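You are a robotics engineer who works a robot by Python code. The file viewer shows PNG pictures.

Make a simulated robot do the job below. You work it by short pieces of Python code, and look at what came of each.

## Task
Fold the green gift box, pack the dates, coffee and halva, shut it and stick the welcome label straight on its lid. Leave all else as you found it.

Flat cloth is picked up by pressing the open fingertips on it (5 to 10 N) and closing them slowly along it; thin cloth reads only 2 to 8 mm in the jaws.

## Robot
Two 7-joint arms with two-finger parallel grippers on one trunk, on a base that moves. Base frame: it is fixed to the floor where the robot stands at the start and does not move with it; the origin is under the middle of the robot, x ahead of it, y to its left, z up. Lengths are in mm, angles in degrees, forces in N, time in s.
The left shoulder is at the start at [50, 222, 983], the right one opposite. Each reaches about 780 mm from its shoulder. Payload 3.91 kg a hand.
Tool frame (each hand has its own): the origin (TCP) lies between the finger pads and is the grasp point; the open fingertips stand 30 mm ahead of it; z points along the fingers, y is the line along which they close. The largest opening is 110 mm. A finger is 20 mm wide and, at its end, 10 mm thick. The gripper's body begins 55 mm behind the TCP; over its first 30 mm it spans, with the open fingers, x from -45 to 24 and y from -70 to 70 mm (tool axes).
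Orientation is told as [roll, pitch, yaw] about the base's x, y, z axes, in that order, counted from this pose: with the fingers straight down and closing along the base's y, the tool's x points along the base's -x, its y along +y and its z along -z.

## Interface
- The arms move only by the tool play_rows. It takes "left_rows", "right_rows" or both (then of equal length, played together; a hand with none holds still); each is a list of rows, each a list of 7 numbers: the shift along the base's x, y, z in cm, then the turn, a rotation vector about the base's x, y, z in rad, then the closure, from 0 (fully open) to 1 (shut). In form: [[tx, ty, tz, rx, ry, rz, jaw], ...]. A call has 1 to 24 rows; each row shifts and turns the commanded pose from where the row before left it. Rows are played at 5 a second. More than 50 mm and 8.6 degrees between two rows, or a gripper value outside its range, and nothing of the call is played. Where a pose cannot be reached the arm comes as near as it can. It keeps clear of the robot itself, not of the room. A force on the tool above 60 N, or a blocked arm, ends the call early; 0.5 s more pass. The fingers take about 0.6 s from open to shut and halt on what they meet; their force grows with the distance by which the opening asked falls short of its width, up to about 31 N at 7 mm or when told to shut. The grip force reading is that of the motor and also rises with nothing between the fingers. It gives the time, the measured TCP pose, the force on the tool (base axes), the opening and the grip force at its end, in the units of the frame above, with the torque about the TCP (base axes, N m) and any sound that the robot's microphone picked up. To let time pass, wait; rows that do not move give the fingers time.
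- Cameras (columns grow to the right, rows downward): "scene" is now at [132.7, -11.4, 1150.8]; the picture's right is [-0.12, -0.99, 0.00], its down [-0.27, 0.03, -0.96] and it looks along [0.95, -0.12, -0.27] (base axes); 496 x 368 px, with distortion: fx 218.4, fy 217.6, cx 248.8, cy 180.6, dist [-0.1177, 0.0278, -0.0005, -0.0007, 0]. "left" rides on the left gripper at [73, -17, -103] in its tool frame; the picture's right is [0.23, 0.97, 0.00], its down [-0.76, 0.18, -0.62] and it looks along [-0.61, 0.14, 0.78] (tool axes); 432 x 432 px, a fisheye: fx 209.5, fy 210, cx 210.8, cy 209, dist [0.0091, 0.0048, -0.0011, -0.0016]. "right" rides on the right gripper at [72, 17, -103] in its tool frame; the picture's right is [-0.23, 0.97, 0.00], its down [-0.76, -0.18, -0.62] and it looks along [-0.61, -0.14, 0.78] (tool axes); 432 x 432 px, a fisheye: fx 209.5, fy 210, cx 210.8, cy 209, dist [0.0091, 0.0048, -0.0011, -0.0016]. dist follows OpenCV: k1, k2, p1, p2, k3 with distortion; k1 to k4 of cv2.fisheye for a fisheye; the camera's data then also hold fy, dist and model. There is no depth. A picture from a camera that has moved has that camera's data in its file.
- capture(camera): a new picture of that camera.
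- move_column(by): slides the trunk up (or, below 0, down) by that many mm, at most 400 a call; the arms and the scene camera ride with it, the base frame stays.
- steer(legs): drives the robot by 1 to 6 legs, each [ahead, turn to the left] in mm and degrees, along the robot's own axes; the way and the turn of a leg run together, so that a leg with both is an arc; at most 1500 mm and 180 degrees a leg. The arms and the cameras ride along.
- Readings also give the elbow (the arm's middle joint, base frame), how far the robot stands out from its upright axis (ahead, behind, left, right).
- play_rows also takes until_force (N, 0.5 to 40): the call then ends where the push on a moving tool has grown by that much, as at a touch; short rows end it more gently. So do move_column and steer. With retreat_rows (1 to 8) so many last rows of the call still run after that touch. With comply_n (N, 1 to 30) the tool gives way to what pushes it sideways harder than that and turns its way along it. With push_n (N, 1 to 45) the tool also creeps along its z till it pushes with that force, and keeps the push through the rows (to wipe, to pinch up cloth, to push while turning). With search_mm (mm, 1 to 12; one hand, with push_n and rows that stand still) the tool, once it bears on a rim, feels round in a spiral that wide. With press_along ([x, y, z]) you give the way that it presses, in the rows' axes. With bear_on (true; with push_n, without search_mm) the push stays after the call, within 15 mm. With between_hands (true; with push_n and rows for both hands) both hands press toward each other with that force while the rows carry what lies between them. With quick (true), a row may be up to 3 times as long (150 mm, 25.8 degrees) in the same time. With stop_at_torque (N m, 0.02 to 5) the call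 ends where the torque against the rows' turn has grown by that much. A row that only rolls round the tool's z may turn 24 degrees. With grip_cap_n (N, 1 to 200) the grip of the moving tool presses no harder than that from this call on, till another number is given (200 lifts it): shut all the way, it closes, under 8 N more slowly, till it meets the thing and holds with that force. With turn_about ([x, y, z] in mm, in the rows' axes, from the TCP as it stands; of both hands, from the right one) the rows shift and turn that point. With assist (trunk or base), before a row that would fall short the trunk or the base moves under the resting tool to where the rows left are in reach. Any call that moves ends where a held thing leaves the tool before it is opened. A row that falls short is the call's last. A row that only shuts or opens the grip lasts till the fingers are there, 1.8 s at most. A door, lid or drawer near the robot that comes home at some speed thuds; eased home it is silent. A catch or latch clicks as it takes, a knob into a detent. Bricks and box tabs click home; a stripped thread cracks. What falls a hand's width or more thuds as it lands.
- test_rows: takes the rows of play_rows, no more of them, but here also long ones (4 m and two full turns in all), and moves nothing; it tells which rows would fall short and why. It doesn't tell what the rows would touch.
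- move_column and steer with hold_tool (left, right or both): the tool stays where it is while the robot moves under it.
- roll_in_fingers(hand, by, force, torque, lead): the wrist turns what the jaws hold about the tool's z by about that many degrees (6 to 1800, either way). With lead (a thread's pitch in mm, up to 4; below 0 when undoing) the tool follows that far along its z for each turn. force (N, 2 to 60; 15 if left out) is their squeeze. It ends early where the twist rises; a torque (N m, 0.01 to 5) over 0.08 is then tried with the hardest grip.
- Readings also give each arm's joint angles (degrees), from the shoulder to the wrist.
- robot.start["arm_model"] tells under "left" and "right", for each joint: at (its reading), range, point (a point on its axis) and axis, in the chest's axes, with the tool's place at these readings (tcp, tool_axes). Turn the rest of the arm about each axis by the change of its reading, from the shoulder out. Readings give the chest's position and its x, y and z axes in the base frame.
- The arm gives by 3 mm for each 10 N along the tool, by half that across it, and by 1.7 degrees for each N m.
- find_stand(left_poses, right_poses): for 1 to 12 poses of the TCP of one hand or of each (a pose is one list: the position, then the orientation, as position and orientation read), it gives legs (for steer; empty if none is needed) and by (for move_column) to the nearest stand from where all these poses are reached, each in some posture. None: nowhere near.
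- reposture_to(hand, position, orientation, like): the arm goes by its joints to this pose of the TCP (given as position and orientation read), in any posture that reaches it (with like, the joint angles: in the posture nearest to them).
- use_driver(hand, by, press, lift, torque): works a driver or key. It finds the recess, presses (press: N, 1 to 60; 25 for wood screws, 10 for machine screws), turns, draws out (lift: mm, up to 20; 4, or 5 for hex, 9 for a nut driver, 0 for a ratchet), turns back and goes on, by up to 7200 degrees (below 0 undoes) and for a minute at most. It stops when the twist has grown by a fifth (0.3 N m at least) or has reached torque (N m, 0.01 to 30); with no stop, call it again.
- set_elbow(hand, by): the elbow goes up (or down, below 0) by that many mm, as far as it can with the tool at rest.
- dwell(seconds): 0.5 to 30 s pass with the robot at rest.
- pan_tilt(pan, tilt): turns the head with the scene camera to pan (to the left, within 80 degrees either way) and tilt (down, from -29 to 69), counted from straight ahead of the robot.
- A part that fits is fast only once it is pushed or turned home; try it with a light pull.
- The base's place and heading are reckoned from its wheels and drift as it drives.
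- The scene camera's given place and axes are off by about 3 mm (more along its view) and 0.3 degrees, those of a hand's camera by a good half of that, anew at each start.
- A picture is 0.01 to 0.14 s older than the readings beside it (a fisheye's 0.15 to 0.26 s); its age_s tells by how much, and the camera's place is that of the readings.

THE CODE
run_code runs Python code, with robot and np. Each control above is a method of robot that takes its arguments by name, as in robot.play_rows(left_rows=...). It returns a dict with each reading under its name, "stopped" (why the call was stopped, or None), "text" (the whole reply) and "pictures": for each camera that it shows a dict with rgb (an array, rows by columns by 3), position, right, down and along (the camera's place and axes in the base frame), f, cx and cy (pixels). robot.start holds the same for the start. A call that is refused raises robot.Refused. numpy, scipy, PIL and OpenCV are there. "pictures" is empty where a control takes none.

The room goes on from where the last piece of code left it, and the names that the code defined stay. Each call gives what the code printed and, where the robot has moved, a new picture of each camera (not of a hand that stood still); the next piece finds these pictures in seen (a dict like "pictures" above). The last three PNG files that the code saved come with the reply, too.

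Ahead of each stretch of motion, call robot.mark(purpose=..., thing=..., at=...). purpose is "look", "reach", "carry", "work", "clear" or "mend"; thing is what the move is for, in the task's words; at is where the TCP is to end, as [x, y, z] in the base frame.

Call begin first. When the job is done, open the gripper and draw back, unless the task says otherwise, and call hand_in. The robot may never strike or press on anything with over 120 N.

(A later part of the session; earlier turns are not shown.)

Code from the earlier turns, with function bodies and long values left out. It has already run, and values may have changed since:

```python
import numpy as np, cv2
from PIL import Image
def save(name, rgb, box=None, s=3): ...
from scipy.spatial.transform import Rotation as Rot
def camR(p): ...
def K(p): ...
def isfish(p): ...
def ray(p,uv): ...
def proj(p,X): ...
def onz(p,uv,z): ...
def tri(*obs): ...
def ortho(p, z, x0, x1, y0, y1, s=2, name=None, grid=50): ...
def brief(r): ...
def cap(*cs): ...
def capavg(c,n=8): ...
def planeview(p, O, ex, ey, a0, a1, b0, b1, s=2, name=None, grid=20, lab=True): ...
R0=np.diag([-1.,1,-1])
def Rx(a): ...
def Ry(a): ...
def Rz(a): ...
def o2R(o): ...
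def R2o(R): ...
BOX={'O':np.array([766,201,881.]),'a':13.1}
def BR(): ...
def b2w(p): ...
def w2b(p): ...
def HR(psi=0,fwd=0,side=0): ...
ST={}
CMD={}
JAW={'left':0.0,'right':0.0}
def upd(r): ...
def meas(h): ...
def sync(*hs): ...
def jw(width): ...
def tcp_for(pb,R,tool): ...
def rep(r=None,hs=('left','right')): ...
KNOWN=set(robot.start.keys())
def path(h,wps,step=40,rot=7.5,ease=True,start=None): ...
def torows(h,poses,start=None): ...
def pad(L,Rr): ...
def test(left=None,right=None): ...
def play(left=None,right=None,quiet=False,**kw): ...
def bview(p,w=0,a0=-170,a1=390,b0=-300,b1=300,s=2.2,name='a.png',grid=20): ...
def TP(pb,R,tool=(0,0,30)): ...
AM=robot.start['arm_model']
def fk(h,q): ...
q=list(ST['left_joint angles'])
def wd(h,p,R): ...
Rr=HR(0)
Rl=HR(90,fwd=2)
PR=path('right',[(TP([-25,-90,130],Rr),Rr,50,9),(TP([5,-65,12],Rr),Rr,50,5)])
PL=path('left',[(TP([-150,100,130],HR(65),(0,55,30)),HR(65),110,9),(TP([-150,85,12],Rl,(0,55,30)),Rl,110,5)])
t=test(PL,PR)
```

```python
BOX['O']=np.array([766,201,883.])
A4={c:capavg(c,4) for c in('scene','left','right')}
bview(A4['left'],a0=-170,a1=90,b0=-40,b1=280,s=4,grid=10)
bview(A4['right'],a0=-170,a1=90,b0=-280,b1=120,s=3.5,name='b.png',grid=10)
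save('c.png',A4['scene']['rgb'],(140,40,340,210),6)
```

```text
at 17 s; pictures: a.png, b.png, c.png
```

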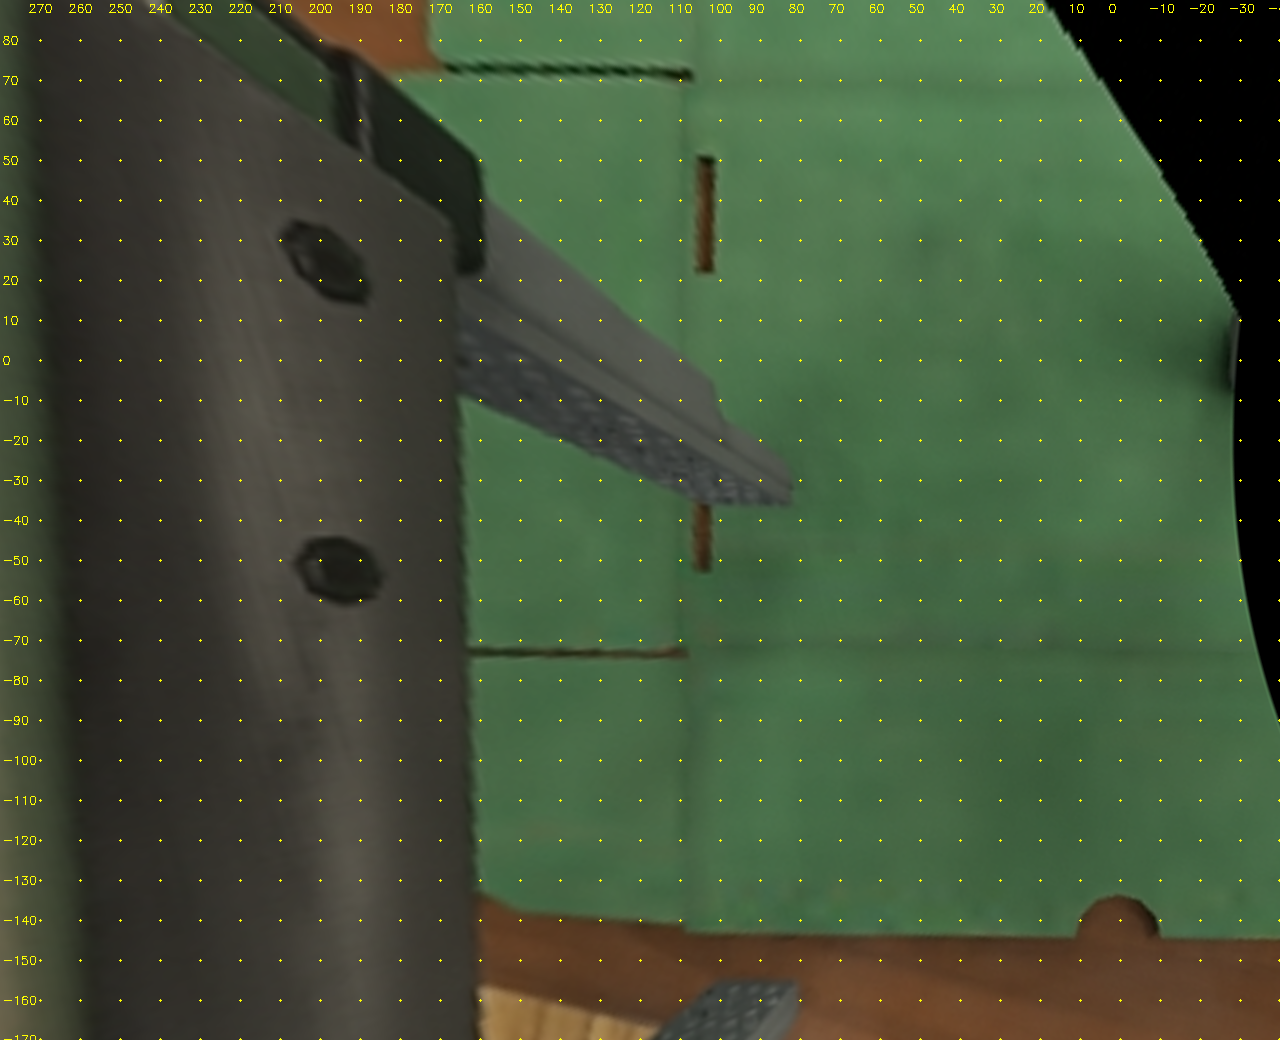

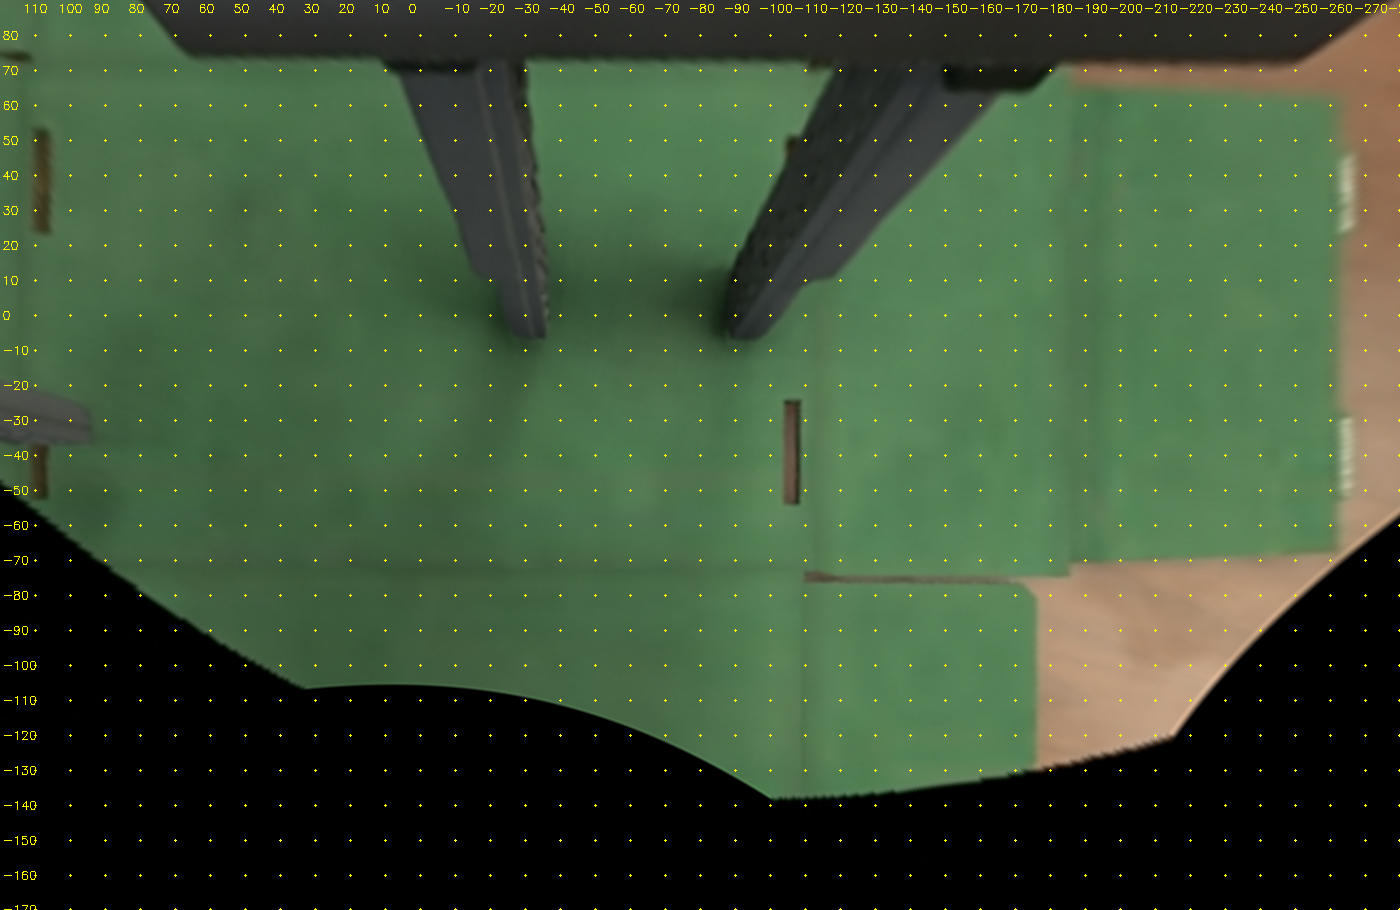

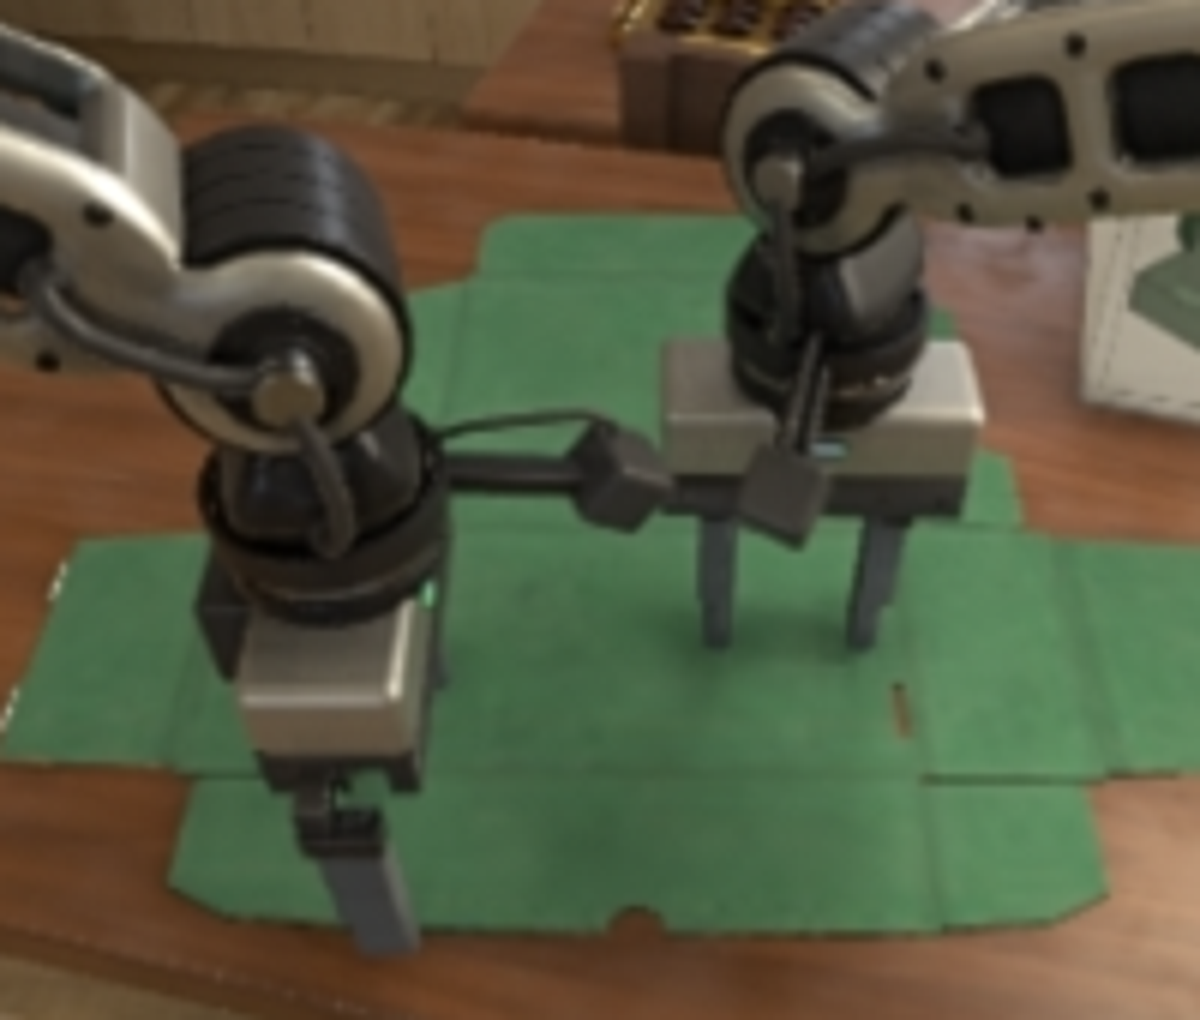

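```python
KNOWN|={"left joints allow a turn about the tool's z of","right joints allow a turn about the tool's z of",'stops so far'}
def rep(r=None,hs=('left','right')):
    if r is not None:
        upd(r); 
        extra={k:v for k,v in r.items() if k not in KNOWN and not k.startswith('stopped in')}
        print('t',r.get('t'),'stopped:',(r['stopped'] or '')[:110],extra if extra else '')
    for h in hs:
        p,R=meas(h); o=Rot.from_matrix(BR().T@R@R0.T).as_euler('xyz',degrees=True)
        print(f"  {h}: tipmid {np.round(w2b(p+30*R[:,2]),1)} ori {np.round(o,1)} F {np.round(np.array(ST[h+'_contact_force'])@BR(),1)} T {np.round(np.array(ST[h+'_ft_torque'])@BR(),2)} w {ST[h+'_width']} g {ST[h+'_grip_force']} q {np.round(ST[h+'_joint angles']).astype(int).tolist()}")
def still(h,n=3,width=None): return [(CMD[h][0],CMD[h][1],JAW[h] if width is None else jw(width))]*n
def rel(h,d,n=1,width=None,R=None): return path(h,[(CMD[h][0]+BR()@np.array(d,float),R,width,n)])
def tool(h,t): p,R=meas(h); return w2b(p+R@np.array(t,float))
robot.mark(purpose="work",thing="green gift box",at=list(meas('right')[0]))
play(right=still('right',5),push_n=18,bear_on=True)
robot.mark(purpose="reach",thing="green gift box",at=list(TP([-147,85,-2],Rl,(0,55,30))))
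play(left=path('left',[(TP([-148,85,2],Rl,(0,55,30)),Rl,110,2),(TP([-148,85,-6],Rl,(0,55,30)),Rl,110,6)]),until_force=2.5)
print(tool('left',(0,55,30)))
```

```text
t 18.3 stopped:  {'left_mean force': [0.21, -0.11, -0.14], 'right_mean force': [-2.02, -2.37, 14.56], 'right_still pressing with': 18}
  left: tipmid [-96.   84.7  10.3] ori [-2.2 -0.1 90.1] F [ 0.1  0.8 -0.1] T [ 0.02 -0.01 -0.02] w 110.2 g 0.0 q [111, 22, -128, 107, -80, 56, -14]
  right: tipmid [  4.2 -65.8  -0.1] ori [ 0.1 -0.1 -0.1] F [-2.9 -2.8 18.4] T [-0.12  0.09  0.03] w 50.1 g 0.1 q [98, 12, -120, 74, -73, 66, -124]
t 20.3 stopped: stopped in row 7 (left hand): the force on the tool changed by as much as was asked; the commanded pose now li {'right_still pressing with': 18}
  left: tipmid [-93.8  84.9  -0.3] ori [-2.1 -0.1 90.1] F [-0.2 -0.5  0.5] T [-0.03  0.06  0.04] w 110.2 g 0.0 q [108, 22, -127, 106, -82, 57, -14]
  right: tipmid [  4.2 -65.8   0. ] ori [ 0.1 -0.1 -0.1] F [-3.1 -2.2 16.3] T [-0.11  0.14  0.03] w 50.1 g 0.2 q [99, 12, -120, 74, -73, 66, -124]
[-148.80848648   84.78871485   -2.29520706]
at 20 s; pictures: scene, left
```

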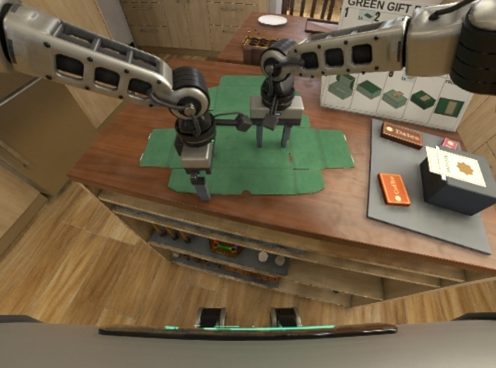

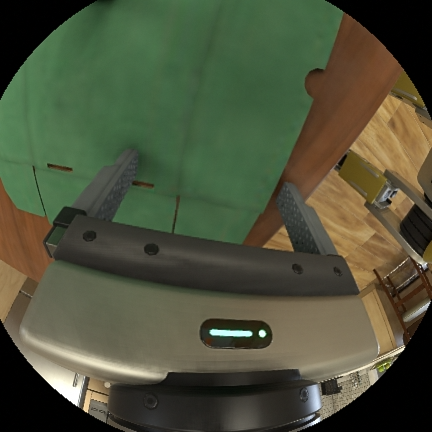

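```python
robot.mark(purpose="work",thing="green gift box",at=list(TP([-143,85,-2],Rl,(0,55,30))))
r=play(left=rel('left',[9,0,0],6),until_force=3)
print(tool('left',(0,55,30)))
save('a.png',capavg('left',3)['rgb'],(230,140,360,260),8)
```

```text
t 22.1 stopped: stopped in row 6 (left hand): the force on the tool changed by as much as was asked; the commanded pose now li {'right_still pressing with': 18}
  left: tipmid [-89.4  84.4  -0.2] ori [-2.1 -0.1 90.1] F [ 0.9 -0.2  0.2] T [-0.    0.03  0.02] w 110.2 g 0.1 q [108, 22, -127, 104, -82, 57, -16]
  right: tipmid [  4.4 -65.6  -0.1] ori [ 0.1 -0.1 -0.1] F [-3.8 -2.4 18.3] T [-0.09  0.14 -0.01] w 50.0 g 0.5 q [99, 12, -120, 74, -73, 66, -124]
[-144.40966657   84.27843708   -2.19520706]
at 22 s; pictures: scene, left, a.png
```

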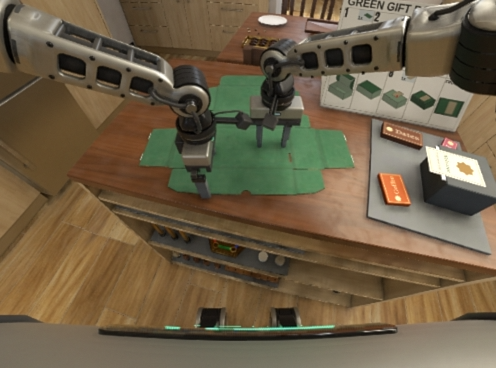

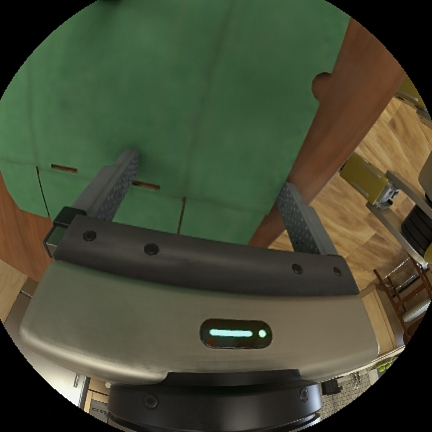

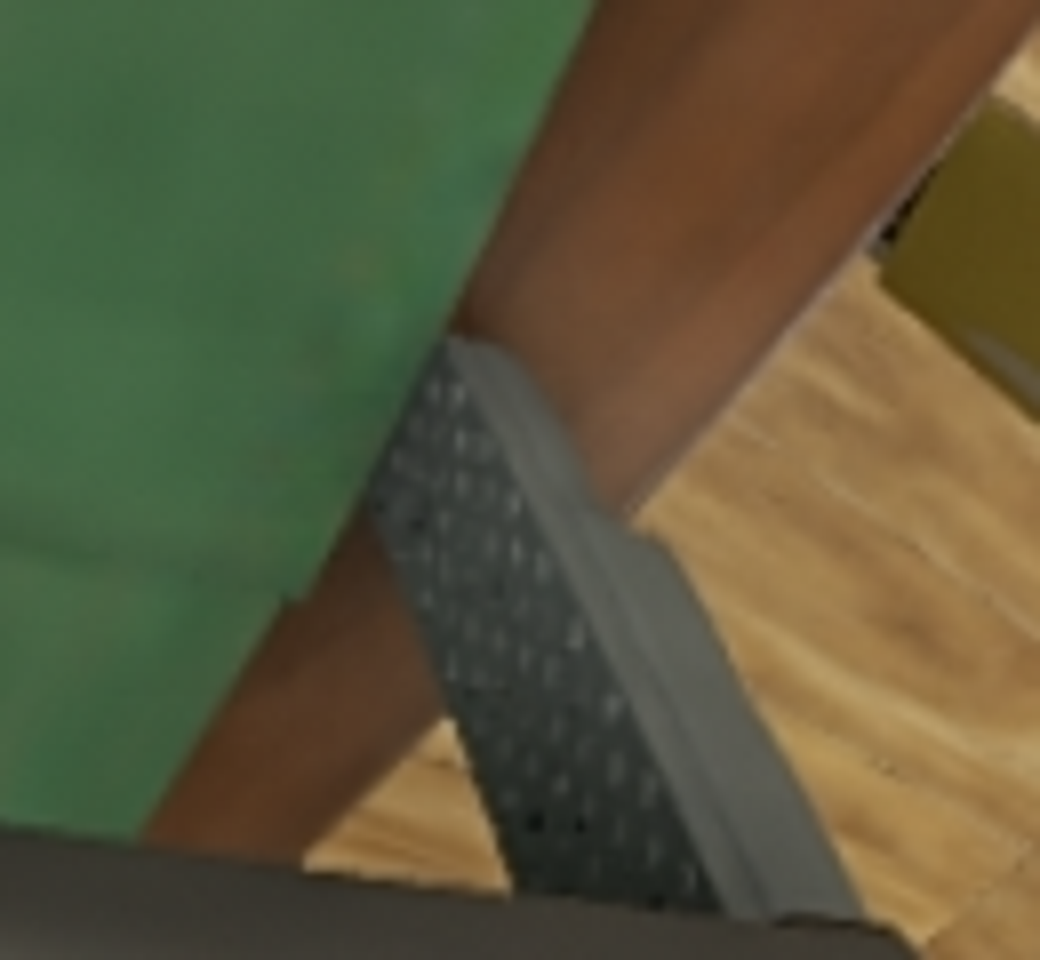

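```python
p0=CMD['left'][0].copy(); Rl=CMD['left'][1]
arc=[(p0+BR()@np.array([72*(1-np.cos(np.radians(a))),0,72*np.sin(np.radians(a))]),Rl,0.0) for a in (0,0,0,0,1.5,4,8,13,19,25,30,35)]
robot.mark(purpose="work",thing="green gift box",at=list(arc[-1][0]))
r=play(left=arc,push_n=5,press_along=list(map(float,BR()[:,0])))
print(tool('left',(0,55,30)))
```

```text
t 25.0 stopped:  {'right_still pressing with': 18}
  left: tipmid [-66.6  84.1  41.9] ori [-2.1  0.  90.1] F [-0.2 -0.5  0.2] T [-0.02  0.   -0.01] w 110.2 g 0.0 q [111, 23, -123, 101, -76, 63, -21]
  right: tipmid [  4.1 -63.7   0.1] ori [ 0.1 -0.2 -0.4] F [-1.8 -1.3 18.5] T [-0.12  0.1  -0.11] w 50.0 g 0.6 q [99, 12, -120, 74, -73, 66, -124]
[-121.5566485    84.03815062   39.90474421]
at 25 s; pictures: scene, left
```

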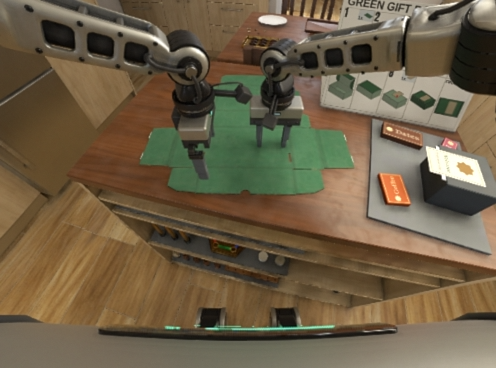

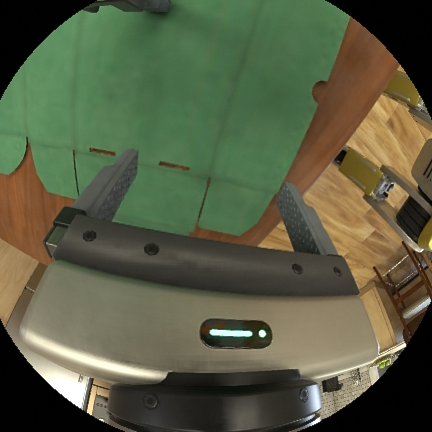

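```python
A={c:capavg(c,4) for c in('scene','left','right')}
bview(A['left'],a0=-170,a1=90,b0=-120,b1=220,s=3.5,grid=10)
bview(A['right'],a0=-170,a1=90,b0=-280,b1=120,s=3.5,name='b.png',grid=10)
bview(A['scene'],a0=-170,a1=160,b0=-280,b1=280,s=2.5,name='c.png',grid=20);
```

```text
at 25 s; pictures: a.png, b.png, c.png
```

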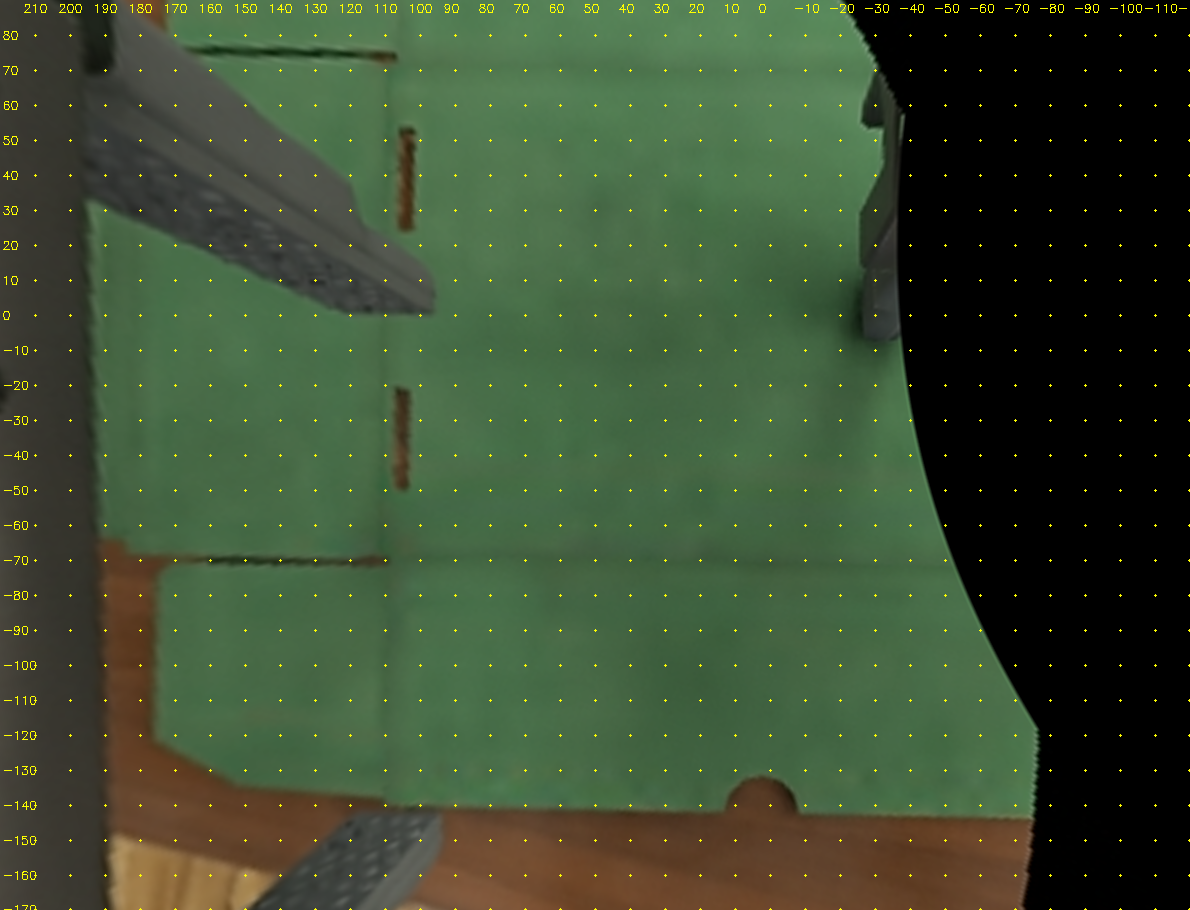

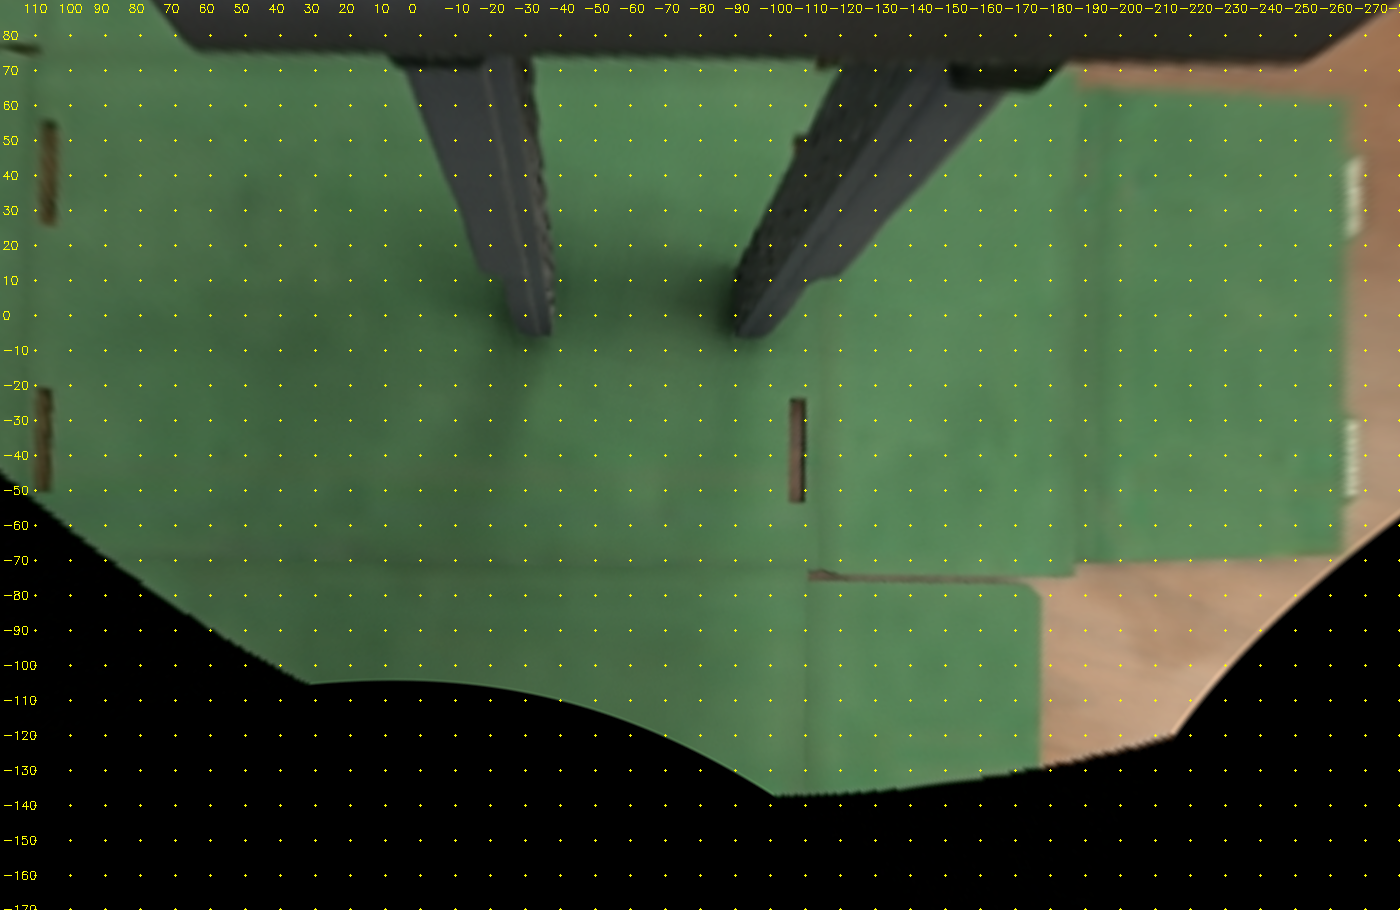

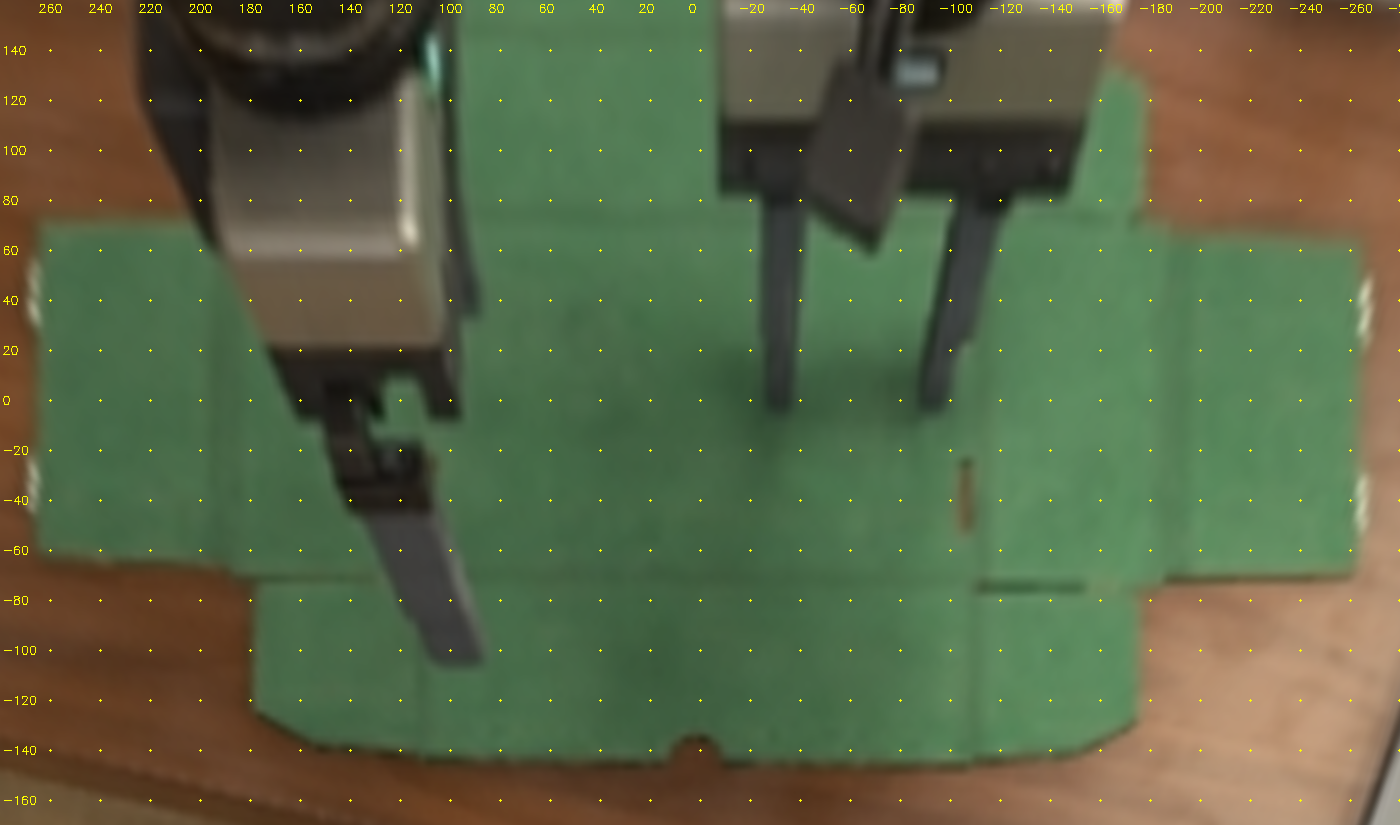

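```python
Rl=HR(89.4,fwd=1.6)
robot.mark(purpose="mend",thing="green gift box",at=list(TP([-142,80,-2],Rl,(0,55,30))))
play(left=path('left',[(TP([-146,80,16],Rl,(0,55,30)),Rl,110,2),(TP([-145,80,3],Rl,(0,55,30)),Rl,110,2)]),quiet=True)
play(right=still('right',3),push_n=28,bear_on=True,quiet=True)
play(left=path('left',[(TP([-145,80,-6],Rl,(0,55,30)),Rl,110,6)]),until_force=2.5)
print(tool('left',(0,55,30)))
robot.mark(purpose="work",thing="green gift box",at=list(TP([-141,80,3],Rl,(0,55,30))))
U=list(map(float,BR()[:,0]))
play(left=rel('left',[0,0,-0.3],1)*6,push_n=7,press_along=U)
print(tool('left',(0,55,30)))
P=rel('left',[0.2,0,6],3); play(left=P+[P[-1]]*2,push_n=7,press_along=U)
print(tool('left',(0,55,30)))
save('a.png',capavg('left',2)['rgb'],(200,60,380,260),5)
```

```text
t 29.1 stopped: stopped in row 5 (left hand): the force on the tool changed by as much as was asked; the commanded pose now li {'right_still pressing with': 28}
  left: tipmid [-88.8  80.4  -0.8] ori [-1.7 -0.1 89.4] F [-0.3 -0.   0.1] T [-0.01  0.02 -0.02] w 110.2 g 0.1 q [107, 22, -126, 104, -82, 58, -16]
  right: tipmid [  4.2 -63.8   0.1] ori [ 0.  -0.5 -0.4] F [-3.2 -4.5 27.5] T [-0.22  0.16 -0.11] w 50.0 g 0.1 q [98, 12, -120, 74, -73, 66, -124]
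[-143.81101299   80.94914298   -2.41839107]
t 30.5 stopped:  {'left_mean force': [-4.94, -0.79, 1.26], 'right_mean force': [-1.24, -4.3, 26.98], 'right_still pressing with': 28}
  left: tipmid [-86.6  80.1  -0.7] ori [-1.3 -0.1 89.5] F [-6.7  0.7  2.2] T [ 0.01  0.12 -0.05] w 110.2 g 0.1 q [106, 22, -125, 102, -81, 59, -18]
  right: tipmid [  4.4 -63.6   0.1] ori [-0.  -0.6 -0.5] F [-1.2 -3.6 26.9] T [-0.19  0.17 -0.14] w 50.0 g 0.2 q [98, 12, -120, 74, -73, 66, -124]
[-141.62589365   80.60423481   -1.94003404]
t 31.7 stopped:  {'left_mean force': [-6.13, 0.44, -1.03], 'right_mean force': [-0.69, -4.43, 26.63], 'right_still pressing with': 28}
  left: tipmid [-86.3  80.4   3.5] ori [-1.3 -0.2 89.4] F [-5.8  1.9 -1.1] T [ 0.03  0.16 -0.12] w 110.2 g 0.1 q [107, 22, -125, 102, -80, 59, -18]
  right: tipmid [  4.6 -63.5   0.1] ori [-0.  -0.6 -0.5] F [-1.  -3.9 26.2] T [-0.13  0.1  -0.21] w 50.0 g 0.6 q [98, 12, -120, 74, -73, 66, -123]
[-141.26412953   80.97772845    2.2601087 ]
at 32 s; pictures: scene, left, a.png
```

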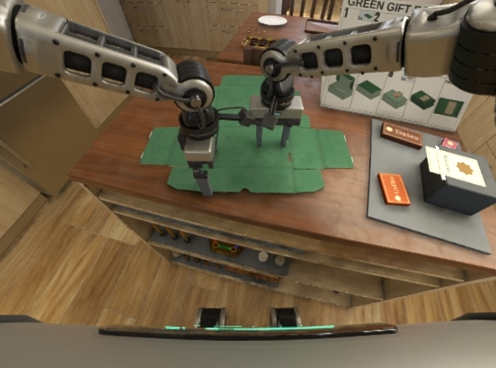

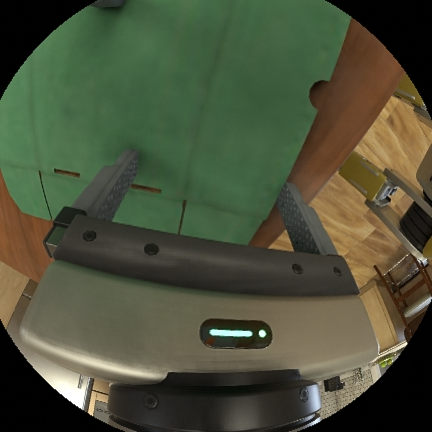

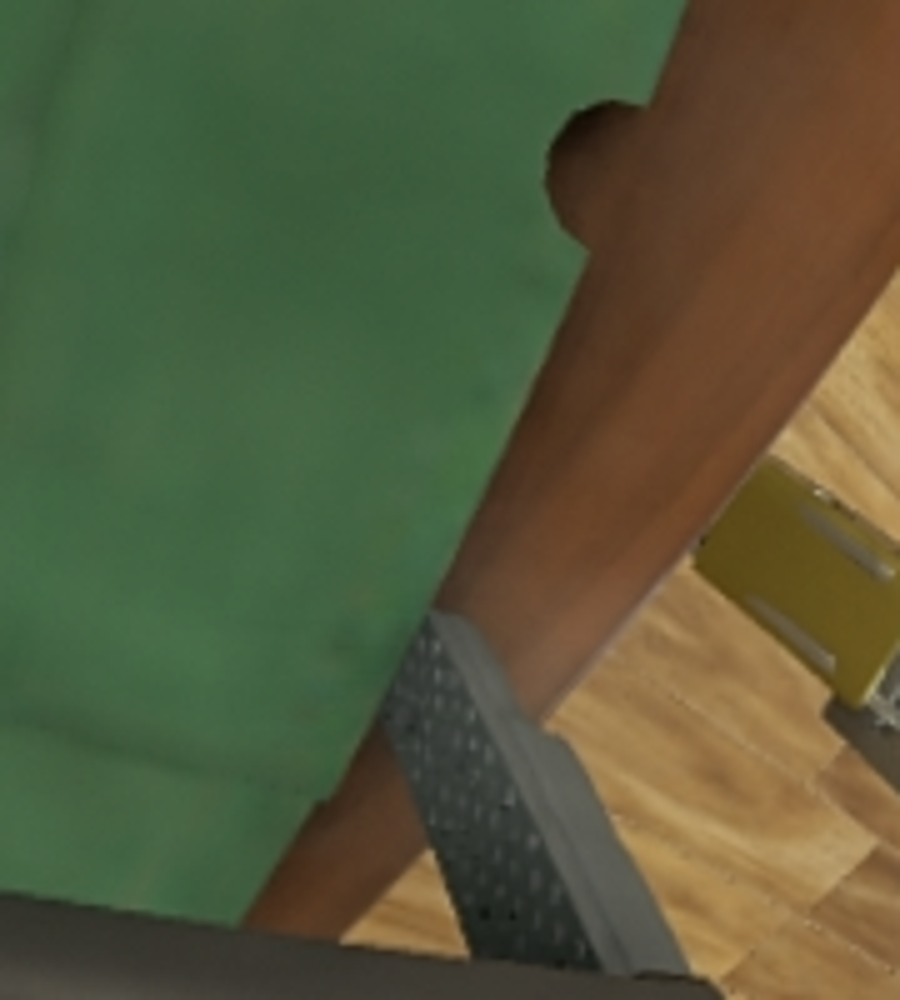

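```python
def mf(h='left'): return np.array(ST.get(h+'_mean force',ST[h+'_contact_force']))@BR()
def arcrows(h,tl,hinge,a_list,dirn,width=None):
    # moves tool point tl on a circle about hinge(box pt); dirn = outward horizontal unit (box); angles from flat
    p,R=CMD[h]; q=w2b(p+R@np.array(tl,float))-hinge; d=np.array(dirn,float); rr=np.hypot(q@d,q[2]); a0=np.arctan2(q[2],q@d)
    out=[]
    for a in a_list:
        a=np.radians(a); out.append((p+BR()@(d*rr*(np.cos(a)-np.cos(a0))+np.array([0,0,rr*(np.sin(a)-np.sin(a0))])),R,JAW[h] if width is None else jw(width)))
    return out
hinge=np.array([-70,80,-1.])
robot.mark(purpose="work",thing="green gift box",at=list(TP([-128,80,40],Rl,(0,55,30))))
for al in([6,9,11,11,11],[15,19,22,22,22],[26,30,34,34,34]):
    r=play(left=arcrows('left',(0,55,30),hinge,al,[-1,0,0]),push_n=9,press_along=U,quiet=True)
    q=tool('left',(0,55,30)); F=mf(); a=np.arctan2(q[2]+1,-70-q[0])
    print(np.round(q,1),round(np.degrees(a),1),np.round(F,1),'T',round(-F[0]*np.sin(a)-F[2]*np.cos(a),2), np.round(mf('right'),1))
    if F[0]>-3: break
rep()
```

```text
[-137.7   81.2   11. ] 10.0 [-7.2  2.4 -2.1] T 3.35 [-1.  -3.4 26.7]
[-121.7   79.6   27.8] 29.1 [ 0.4 -0.2 -0.2] T -0.08 [-1.3 -2.9 27.5]
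  left: tipmid [-66.7  79.1  29.5] ori [-1.8 -0.1 89.5] F [ 0.1 -0.3  0.6] T [-0.01 -0.02  0.  ] w 110.2 g 0.0 q [108, 22, -123, 100, -77, 62, -21]
  right: tipmid [  4.8 -64.2   0.3] ori [ 0.1 -0.5 -0.7] F [-1.1 -2.6 26.9] T [-0.17  0.15 -0.29] w 50.3 g 0.2 q [98, 12, -120, 74, -73, 66, -123]
at 34 s; pictures: scene, left
```

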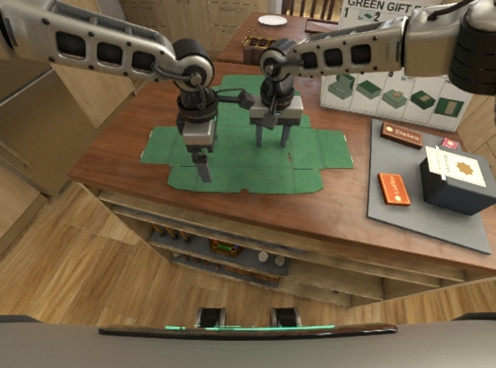

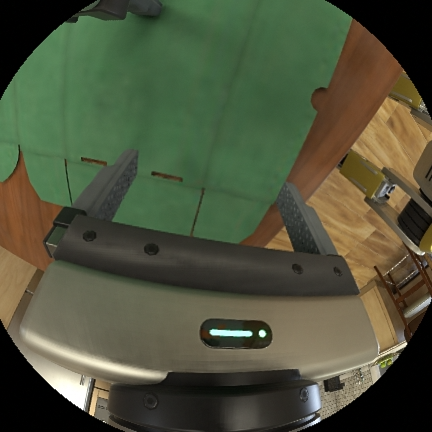

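```python
A={c:capavg(c,4) for c in('scene','left','right')}
bview(A['left'],a0=-170,a1=90,b0=-120,b1=220,s=3.5,grid=10)
bview(A['scene'],a0=-170,a1=160,b0=-280,b1=280,s=2.5,name='c.png',grid=20);
```

```text
at 34 s; pictures: a.png, c.png
```

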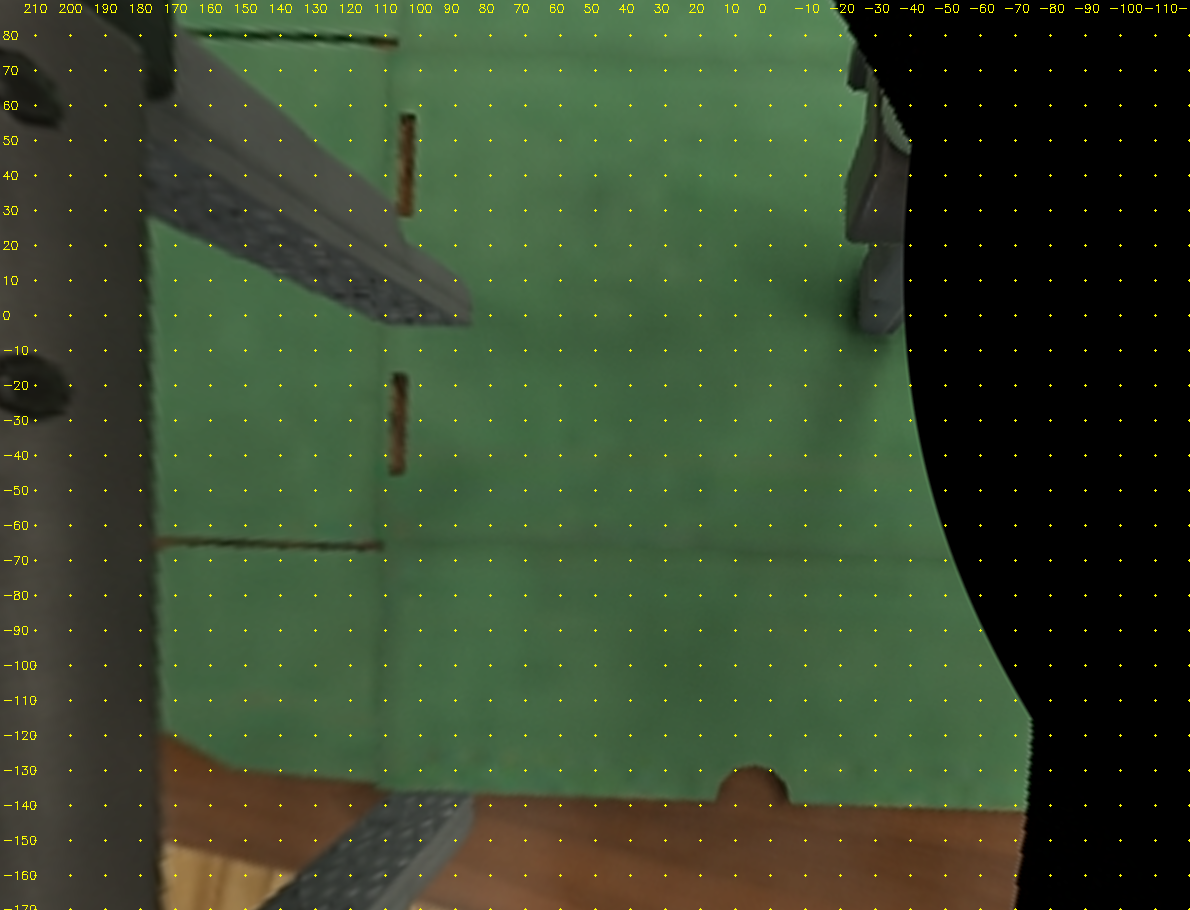

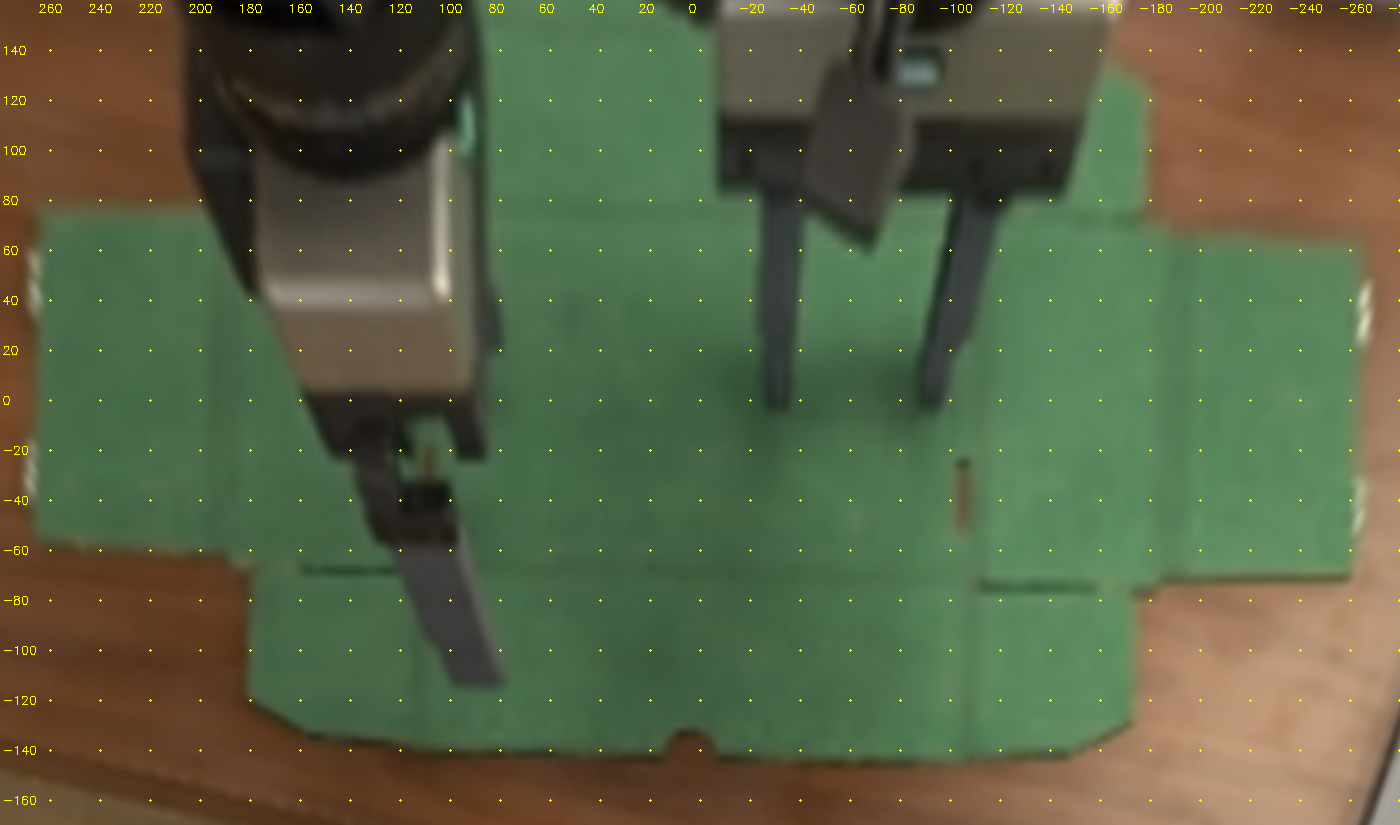

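```python
# articulated model of the blank (flat coordinates u,v), for overlays
G=dict(D=71.5,W=111.5,H=72,ec=108.5,ee=176.5,ow=186,br=193,iw=263.5,lid=282.5,lw=102,fl=166,tk=351,tw=98)
def hingeT(pt,axis,ang):
    R=Rot.from_rotvec(np.array(axis,float)*np.radians(ang)).as_matrix(); M=np.eye(4); M[:3,:3]=R; pt=np.array(pt,float); M[:3,3]=pt-R@pt; return M
def model(a):
    g=G; D,W,H=g['D'],g['W'],g['H']; z=-1; P={}
    B=hingeT([D,0,z],[0,1,0],a.get('tilt',0))
    P['base']=(B,[(-D,-W),(-D,W),(D,W),(D,-W)])
    F=B@hingeT([-D,0,z],[0,1,0],a.get('front',0)); K_=B@hingeT([D,0,z],[0,-1,0],a.get('back',0))
    ec=g['ec']
    P['front']=(F,[(-D,-ec),(-D,ec),(-D-H,ec),(-D-H,10),(-D-H+10,0),(-D-H,-10),(-D-H,-ec)]); P['back']=(K_,[(D,-ec),(D,ec),(D+H,ec),(D+H,-ec)])
    L=K_@hingeT([D+H,0,z],[0,-1,0],a.get('lid',0)); lw=g['lw']
    P['lid']=(L,[(D+H,-lw),(D+H,lw),(g['lid'],lw),(g['lid'],-lw)])
    tw=g['tw']; P['tuck']=(L@hingeT([g['lid'],0,z],[0,-1,0],a.get('tuck',0)),[(g['lid'],-tw),(g['lid'],tw),(g['tk']-12,tw-2),(g['tk'],tw-14),(g['tk'],-tw+14),(g['tk']-12,-tw+2)])
    for s,n in((1,'L'),(-1,'R')):
        for sg,T,m in((-1,F,'f'),(1,K_,'b')):
            P['ear'+m+n]=(T@hingeT([0,s*ec,z],[s,0,0],a.get('ear'+m+n,0)),[(sg*x,s*y) for x,y in[(74,ec),(74,170),(80,g['ee']),(124,g['ee']),(138,152),(141.5,ec)]])
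        O=B@hingeT([0,s*W,z],[s,0,0],a.get('side'+n,0)); P['side'+n]=(O,[(-72.5,s*W),(72.5,s*W),(72.5,s*g['ow']),(-72.5,s*g['ow'])])
        Bq=O@hingeT([0,s*g['ow'],z],[s,0,0],a.get('in'+n,0)/2); P['br'+n]=(Bq,[(-69,s*g['ow']),(69,s*g['ow']),(69,s*g['br']),(-69,s*g['br'])])
        I=Bq@hingeT([0,s*g['br'],z],[s,0,0],a.get('in'+n,0)/2); e=g['iw']
        P['in'+n]=(I,[(x,s*y) for x,y in[(-68.5,g['br']),(68.5,g['br']),(65,e),(49,e),(49,e+4),(26,e+4),(26,e),(-26,e),(-26,e+4),(-49,e+4),(-49,e),(-65,e)]])
        P['flap'+n]=(L@hingeT([0,s*lw,z],[s,0,0],a.get('flap'+n,0)),[(x,s*y) for x,y in[(146,lw),(156,124),(176,146),(206,g['fl']),(252,g['fl']),(275,lw)]])
        for sg in(1,-1): P[f'slot{n}{sg}']=(B,[(sg*23,s*103.5),(sg*52,s*103.5),(sg*52,s*107.5),(sg*23,s*107.5)])
    return {k:(np.c_[np.array(v,float),np.zeros(len(v)),np.ones(len(v))]@T.T)[:,:3] for k,(T,v) in P.items()},{k:T for k,(T,v) in P.items()}
ANG={}
def overlay(p,a=None,name='a.png',box=None,s=3,only=None,extra=None):
    a=ANG if a is None else a; M,_=model(a); h,w=p['rgb'].shape[:2]; box=box or (0,0,w,h)
    im=np.array(Image.fromarray(np.asarray(p['rgb']).astype(np.uint8)).crop(box).resize((int((box[2]-box[0])*s),int((box[3]-box[1])*s)),Image.BICUBIC))
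    polys=[(v,(255,60,255)) for k,v in M.items() if not only or any(k.startswith(o) for o in only)]+[(np.array(e,float),(0,255,255)) for e in (extra or [])]
    for v,col in polys:
        for i in range(len(v)):
            A_,B_=v[i],v[(i+1)%len(v)]; n=max(2,int(np.linalg.norm(B_-A_)/3)); uv=proj(p,b2w(np.linspace(A_,B_,n)))
            for q in (uv+0.5-np.array(box[:2]))*s-0.5:
                if 0<=q[0]<im.shape[1] and 0<=q[1]<im.shape[0]: cv2.circle(im,(int(round(q[0])),int(round(q[1]))),1,col,-1) if s>=5 else im.__setitem__((slice(int(q[1]),int(q[1])+2),slice(int(q[0]),int(q[0])+2)),col)
    Image.fromarray(im).save(name)
def moveBox(du,dv,da):
    BOX['O']=b2w([du,dv,0]); BOX['a']+=da
moveBox(3.2,1,-1.7)
robot.mark(purpose="carry",thing="green gift box",at=list(meas('right')[0]+np.array([-80,0,0])))
sync('right')
play(right=still('right',3),push_n=10,quiet=True)
p0=CMD['right'][0].copy(); R_=CMD['right'][1]
sm=lambda n:(1-np.cos(np.pi*np.arange(1,n+1)/n))/2
play(right=[(p0+np.array([-80,0,0])*s_,R_,JAW['right']) for s_ in sm(10)],push_n=10)
BOX['O']=BOX['O']+np.array([-80,0,0])
A={c:capavg(c,4) for c in('scene','left','right')}
overlay(A['scene'],box=(120,70,380,250),s=5); overlay(A['left'],name='b.png',box=(0,0,432,260),s=3); overlay(A['right'],name='c.png',box=(0,0,432,260),s=3)
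```

```text
t 36.8 stopped:  {'right hand out of reach, approached as far as the arm can': "row 6 (row 6: the arm would meet the robot's body; short by 5.0 mm and 0.0 degrees)"}
  left: tipmid [-72.1  76.8  28.1] ori [-1.7 -0.1 91.3] F [ 0.1 -0.1  0.4] T [-0.    0.03  0.01] w 110.2 g 0.0 q [108, 22, -123, 100, -77, 62, -21]
  right: tipmid [-40.3 -56.9   0.6] ori [ 0.1 -0.5  1.6] F [ 3.8 -1.3 10.3] T [-0.07 -0.01  0.07] w 50.3 g 0.1 q [101, 14, -120, 87, -76, 64, -113]
at 37 s; pictures: scene, right, a.png, b.png, c.png
```

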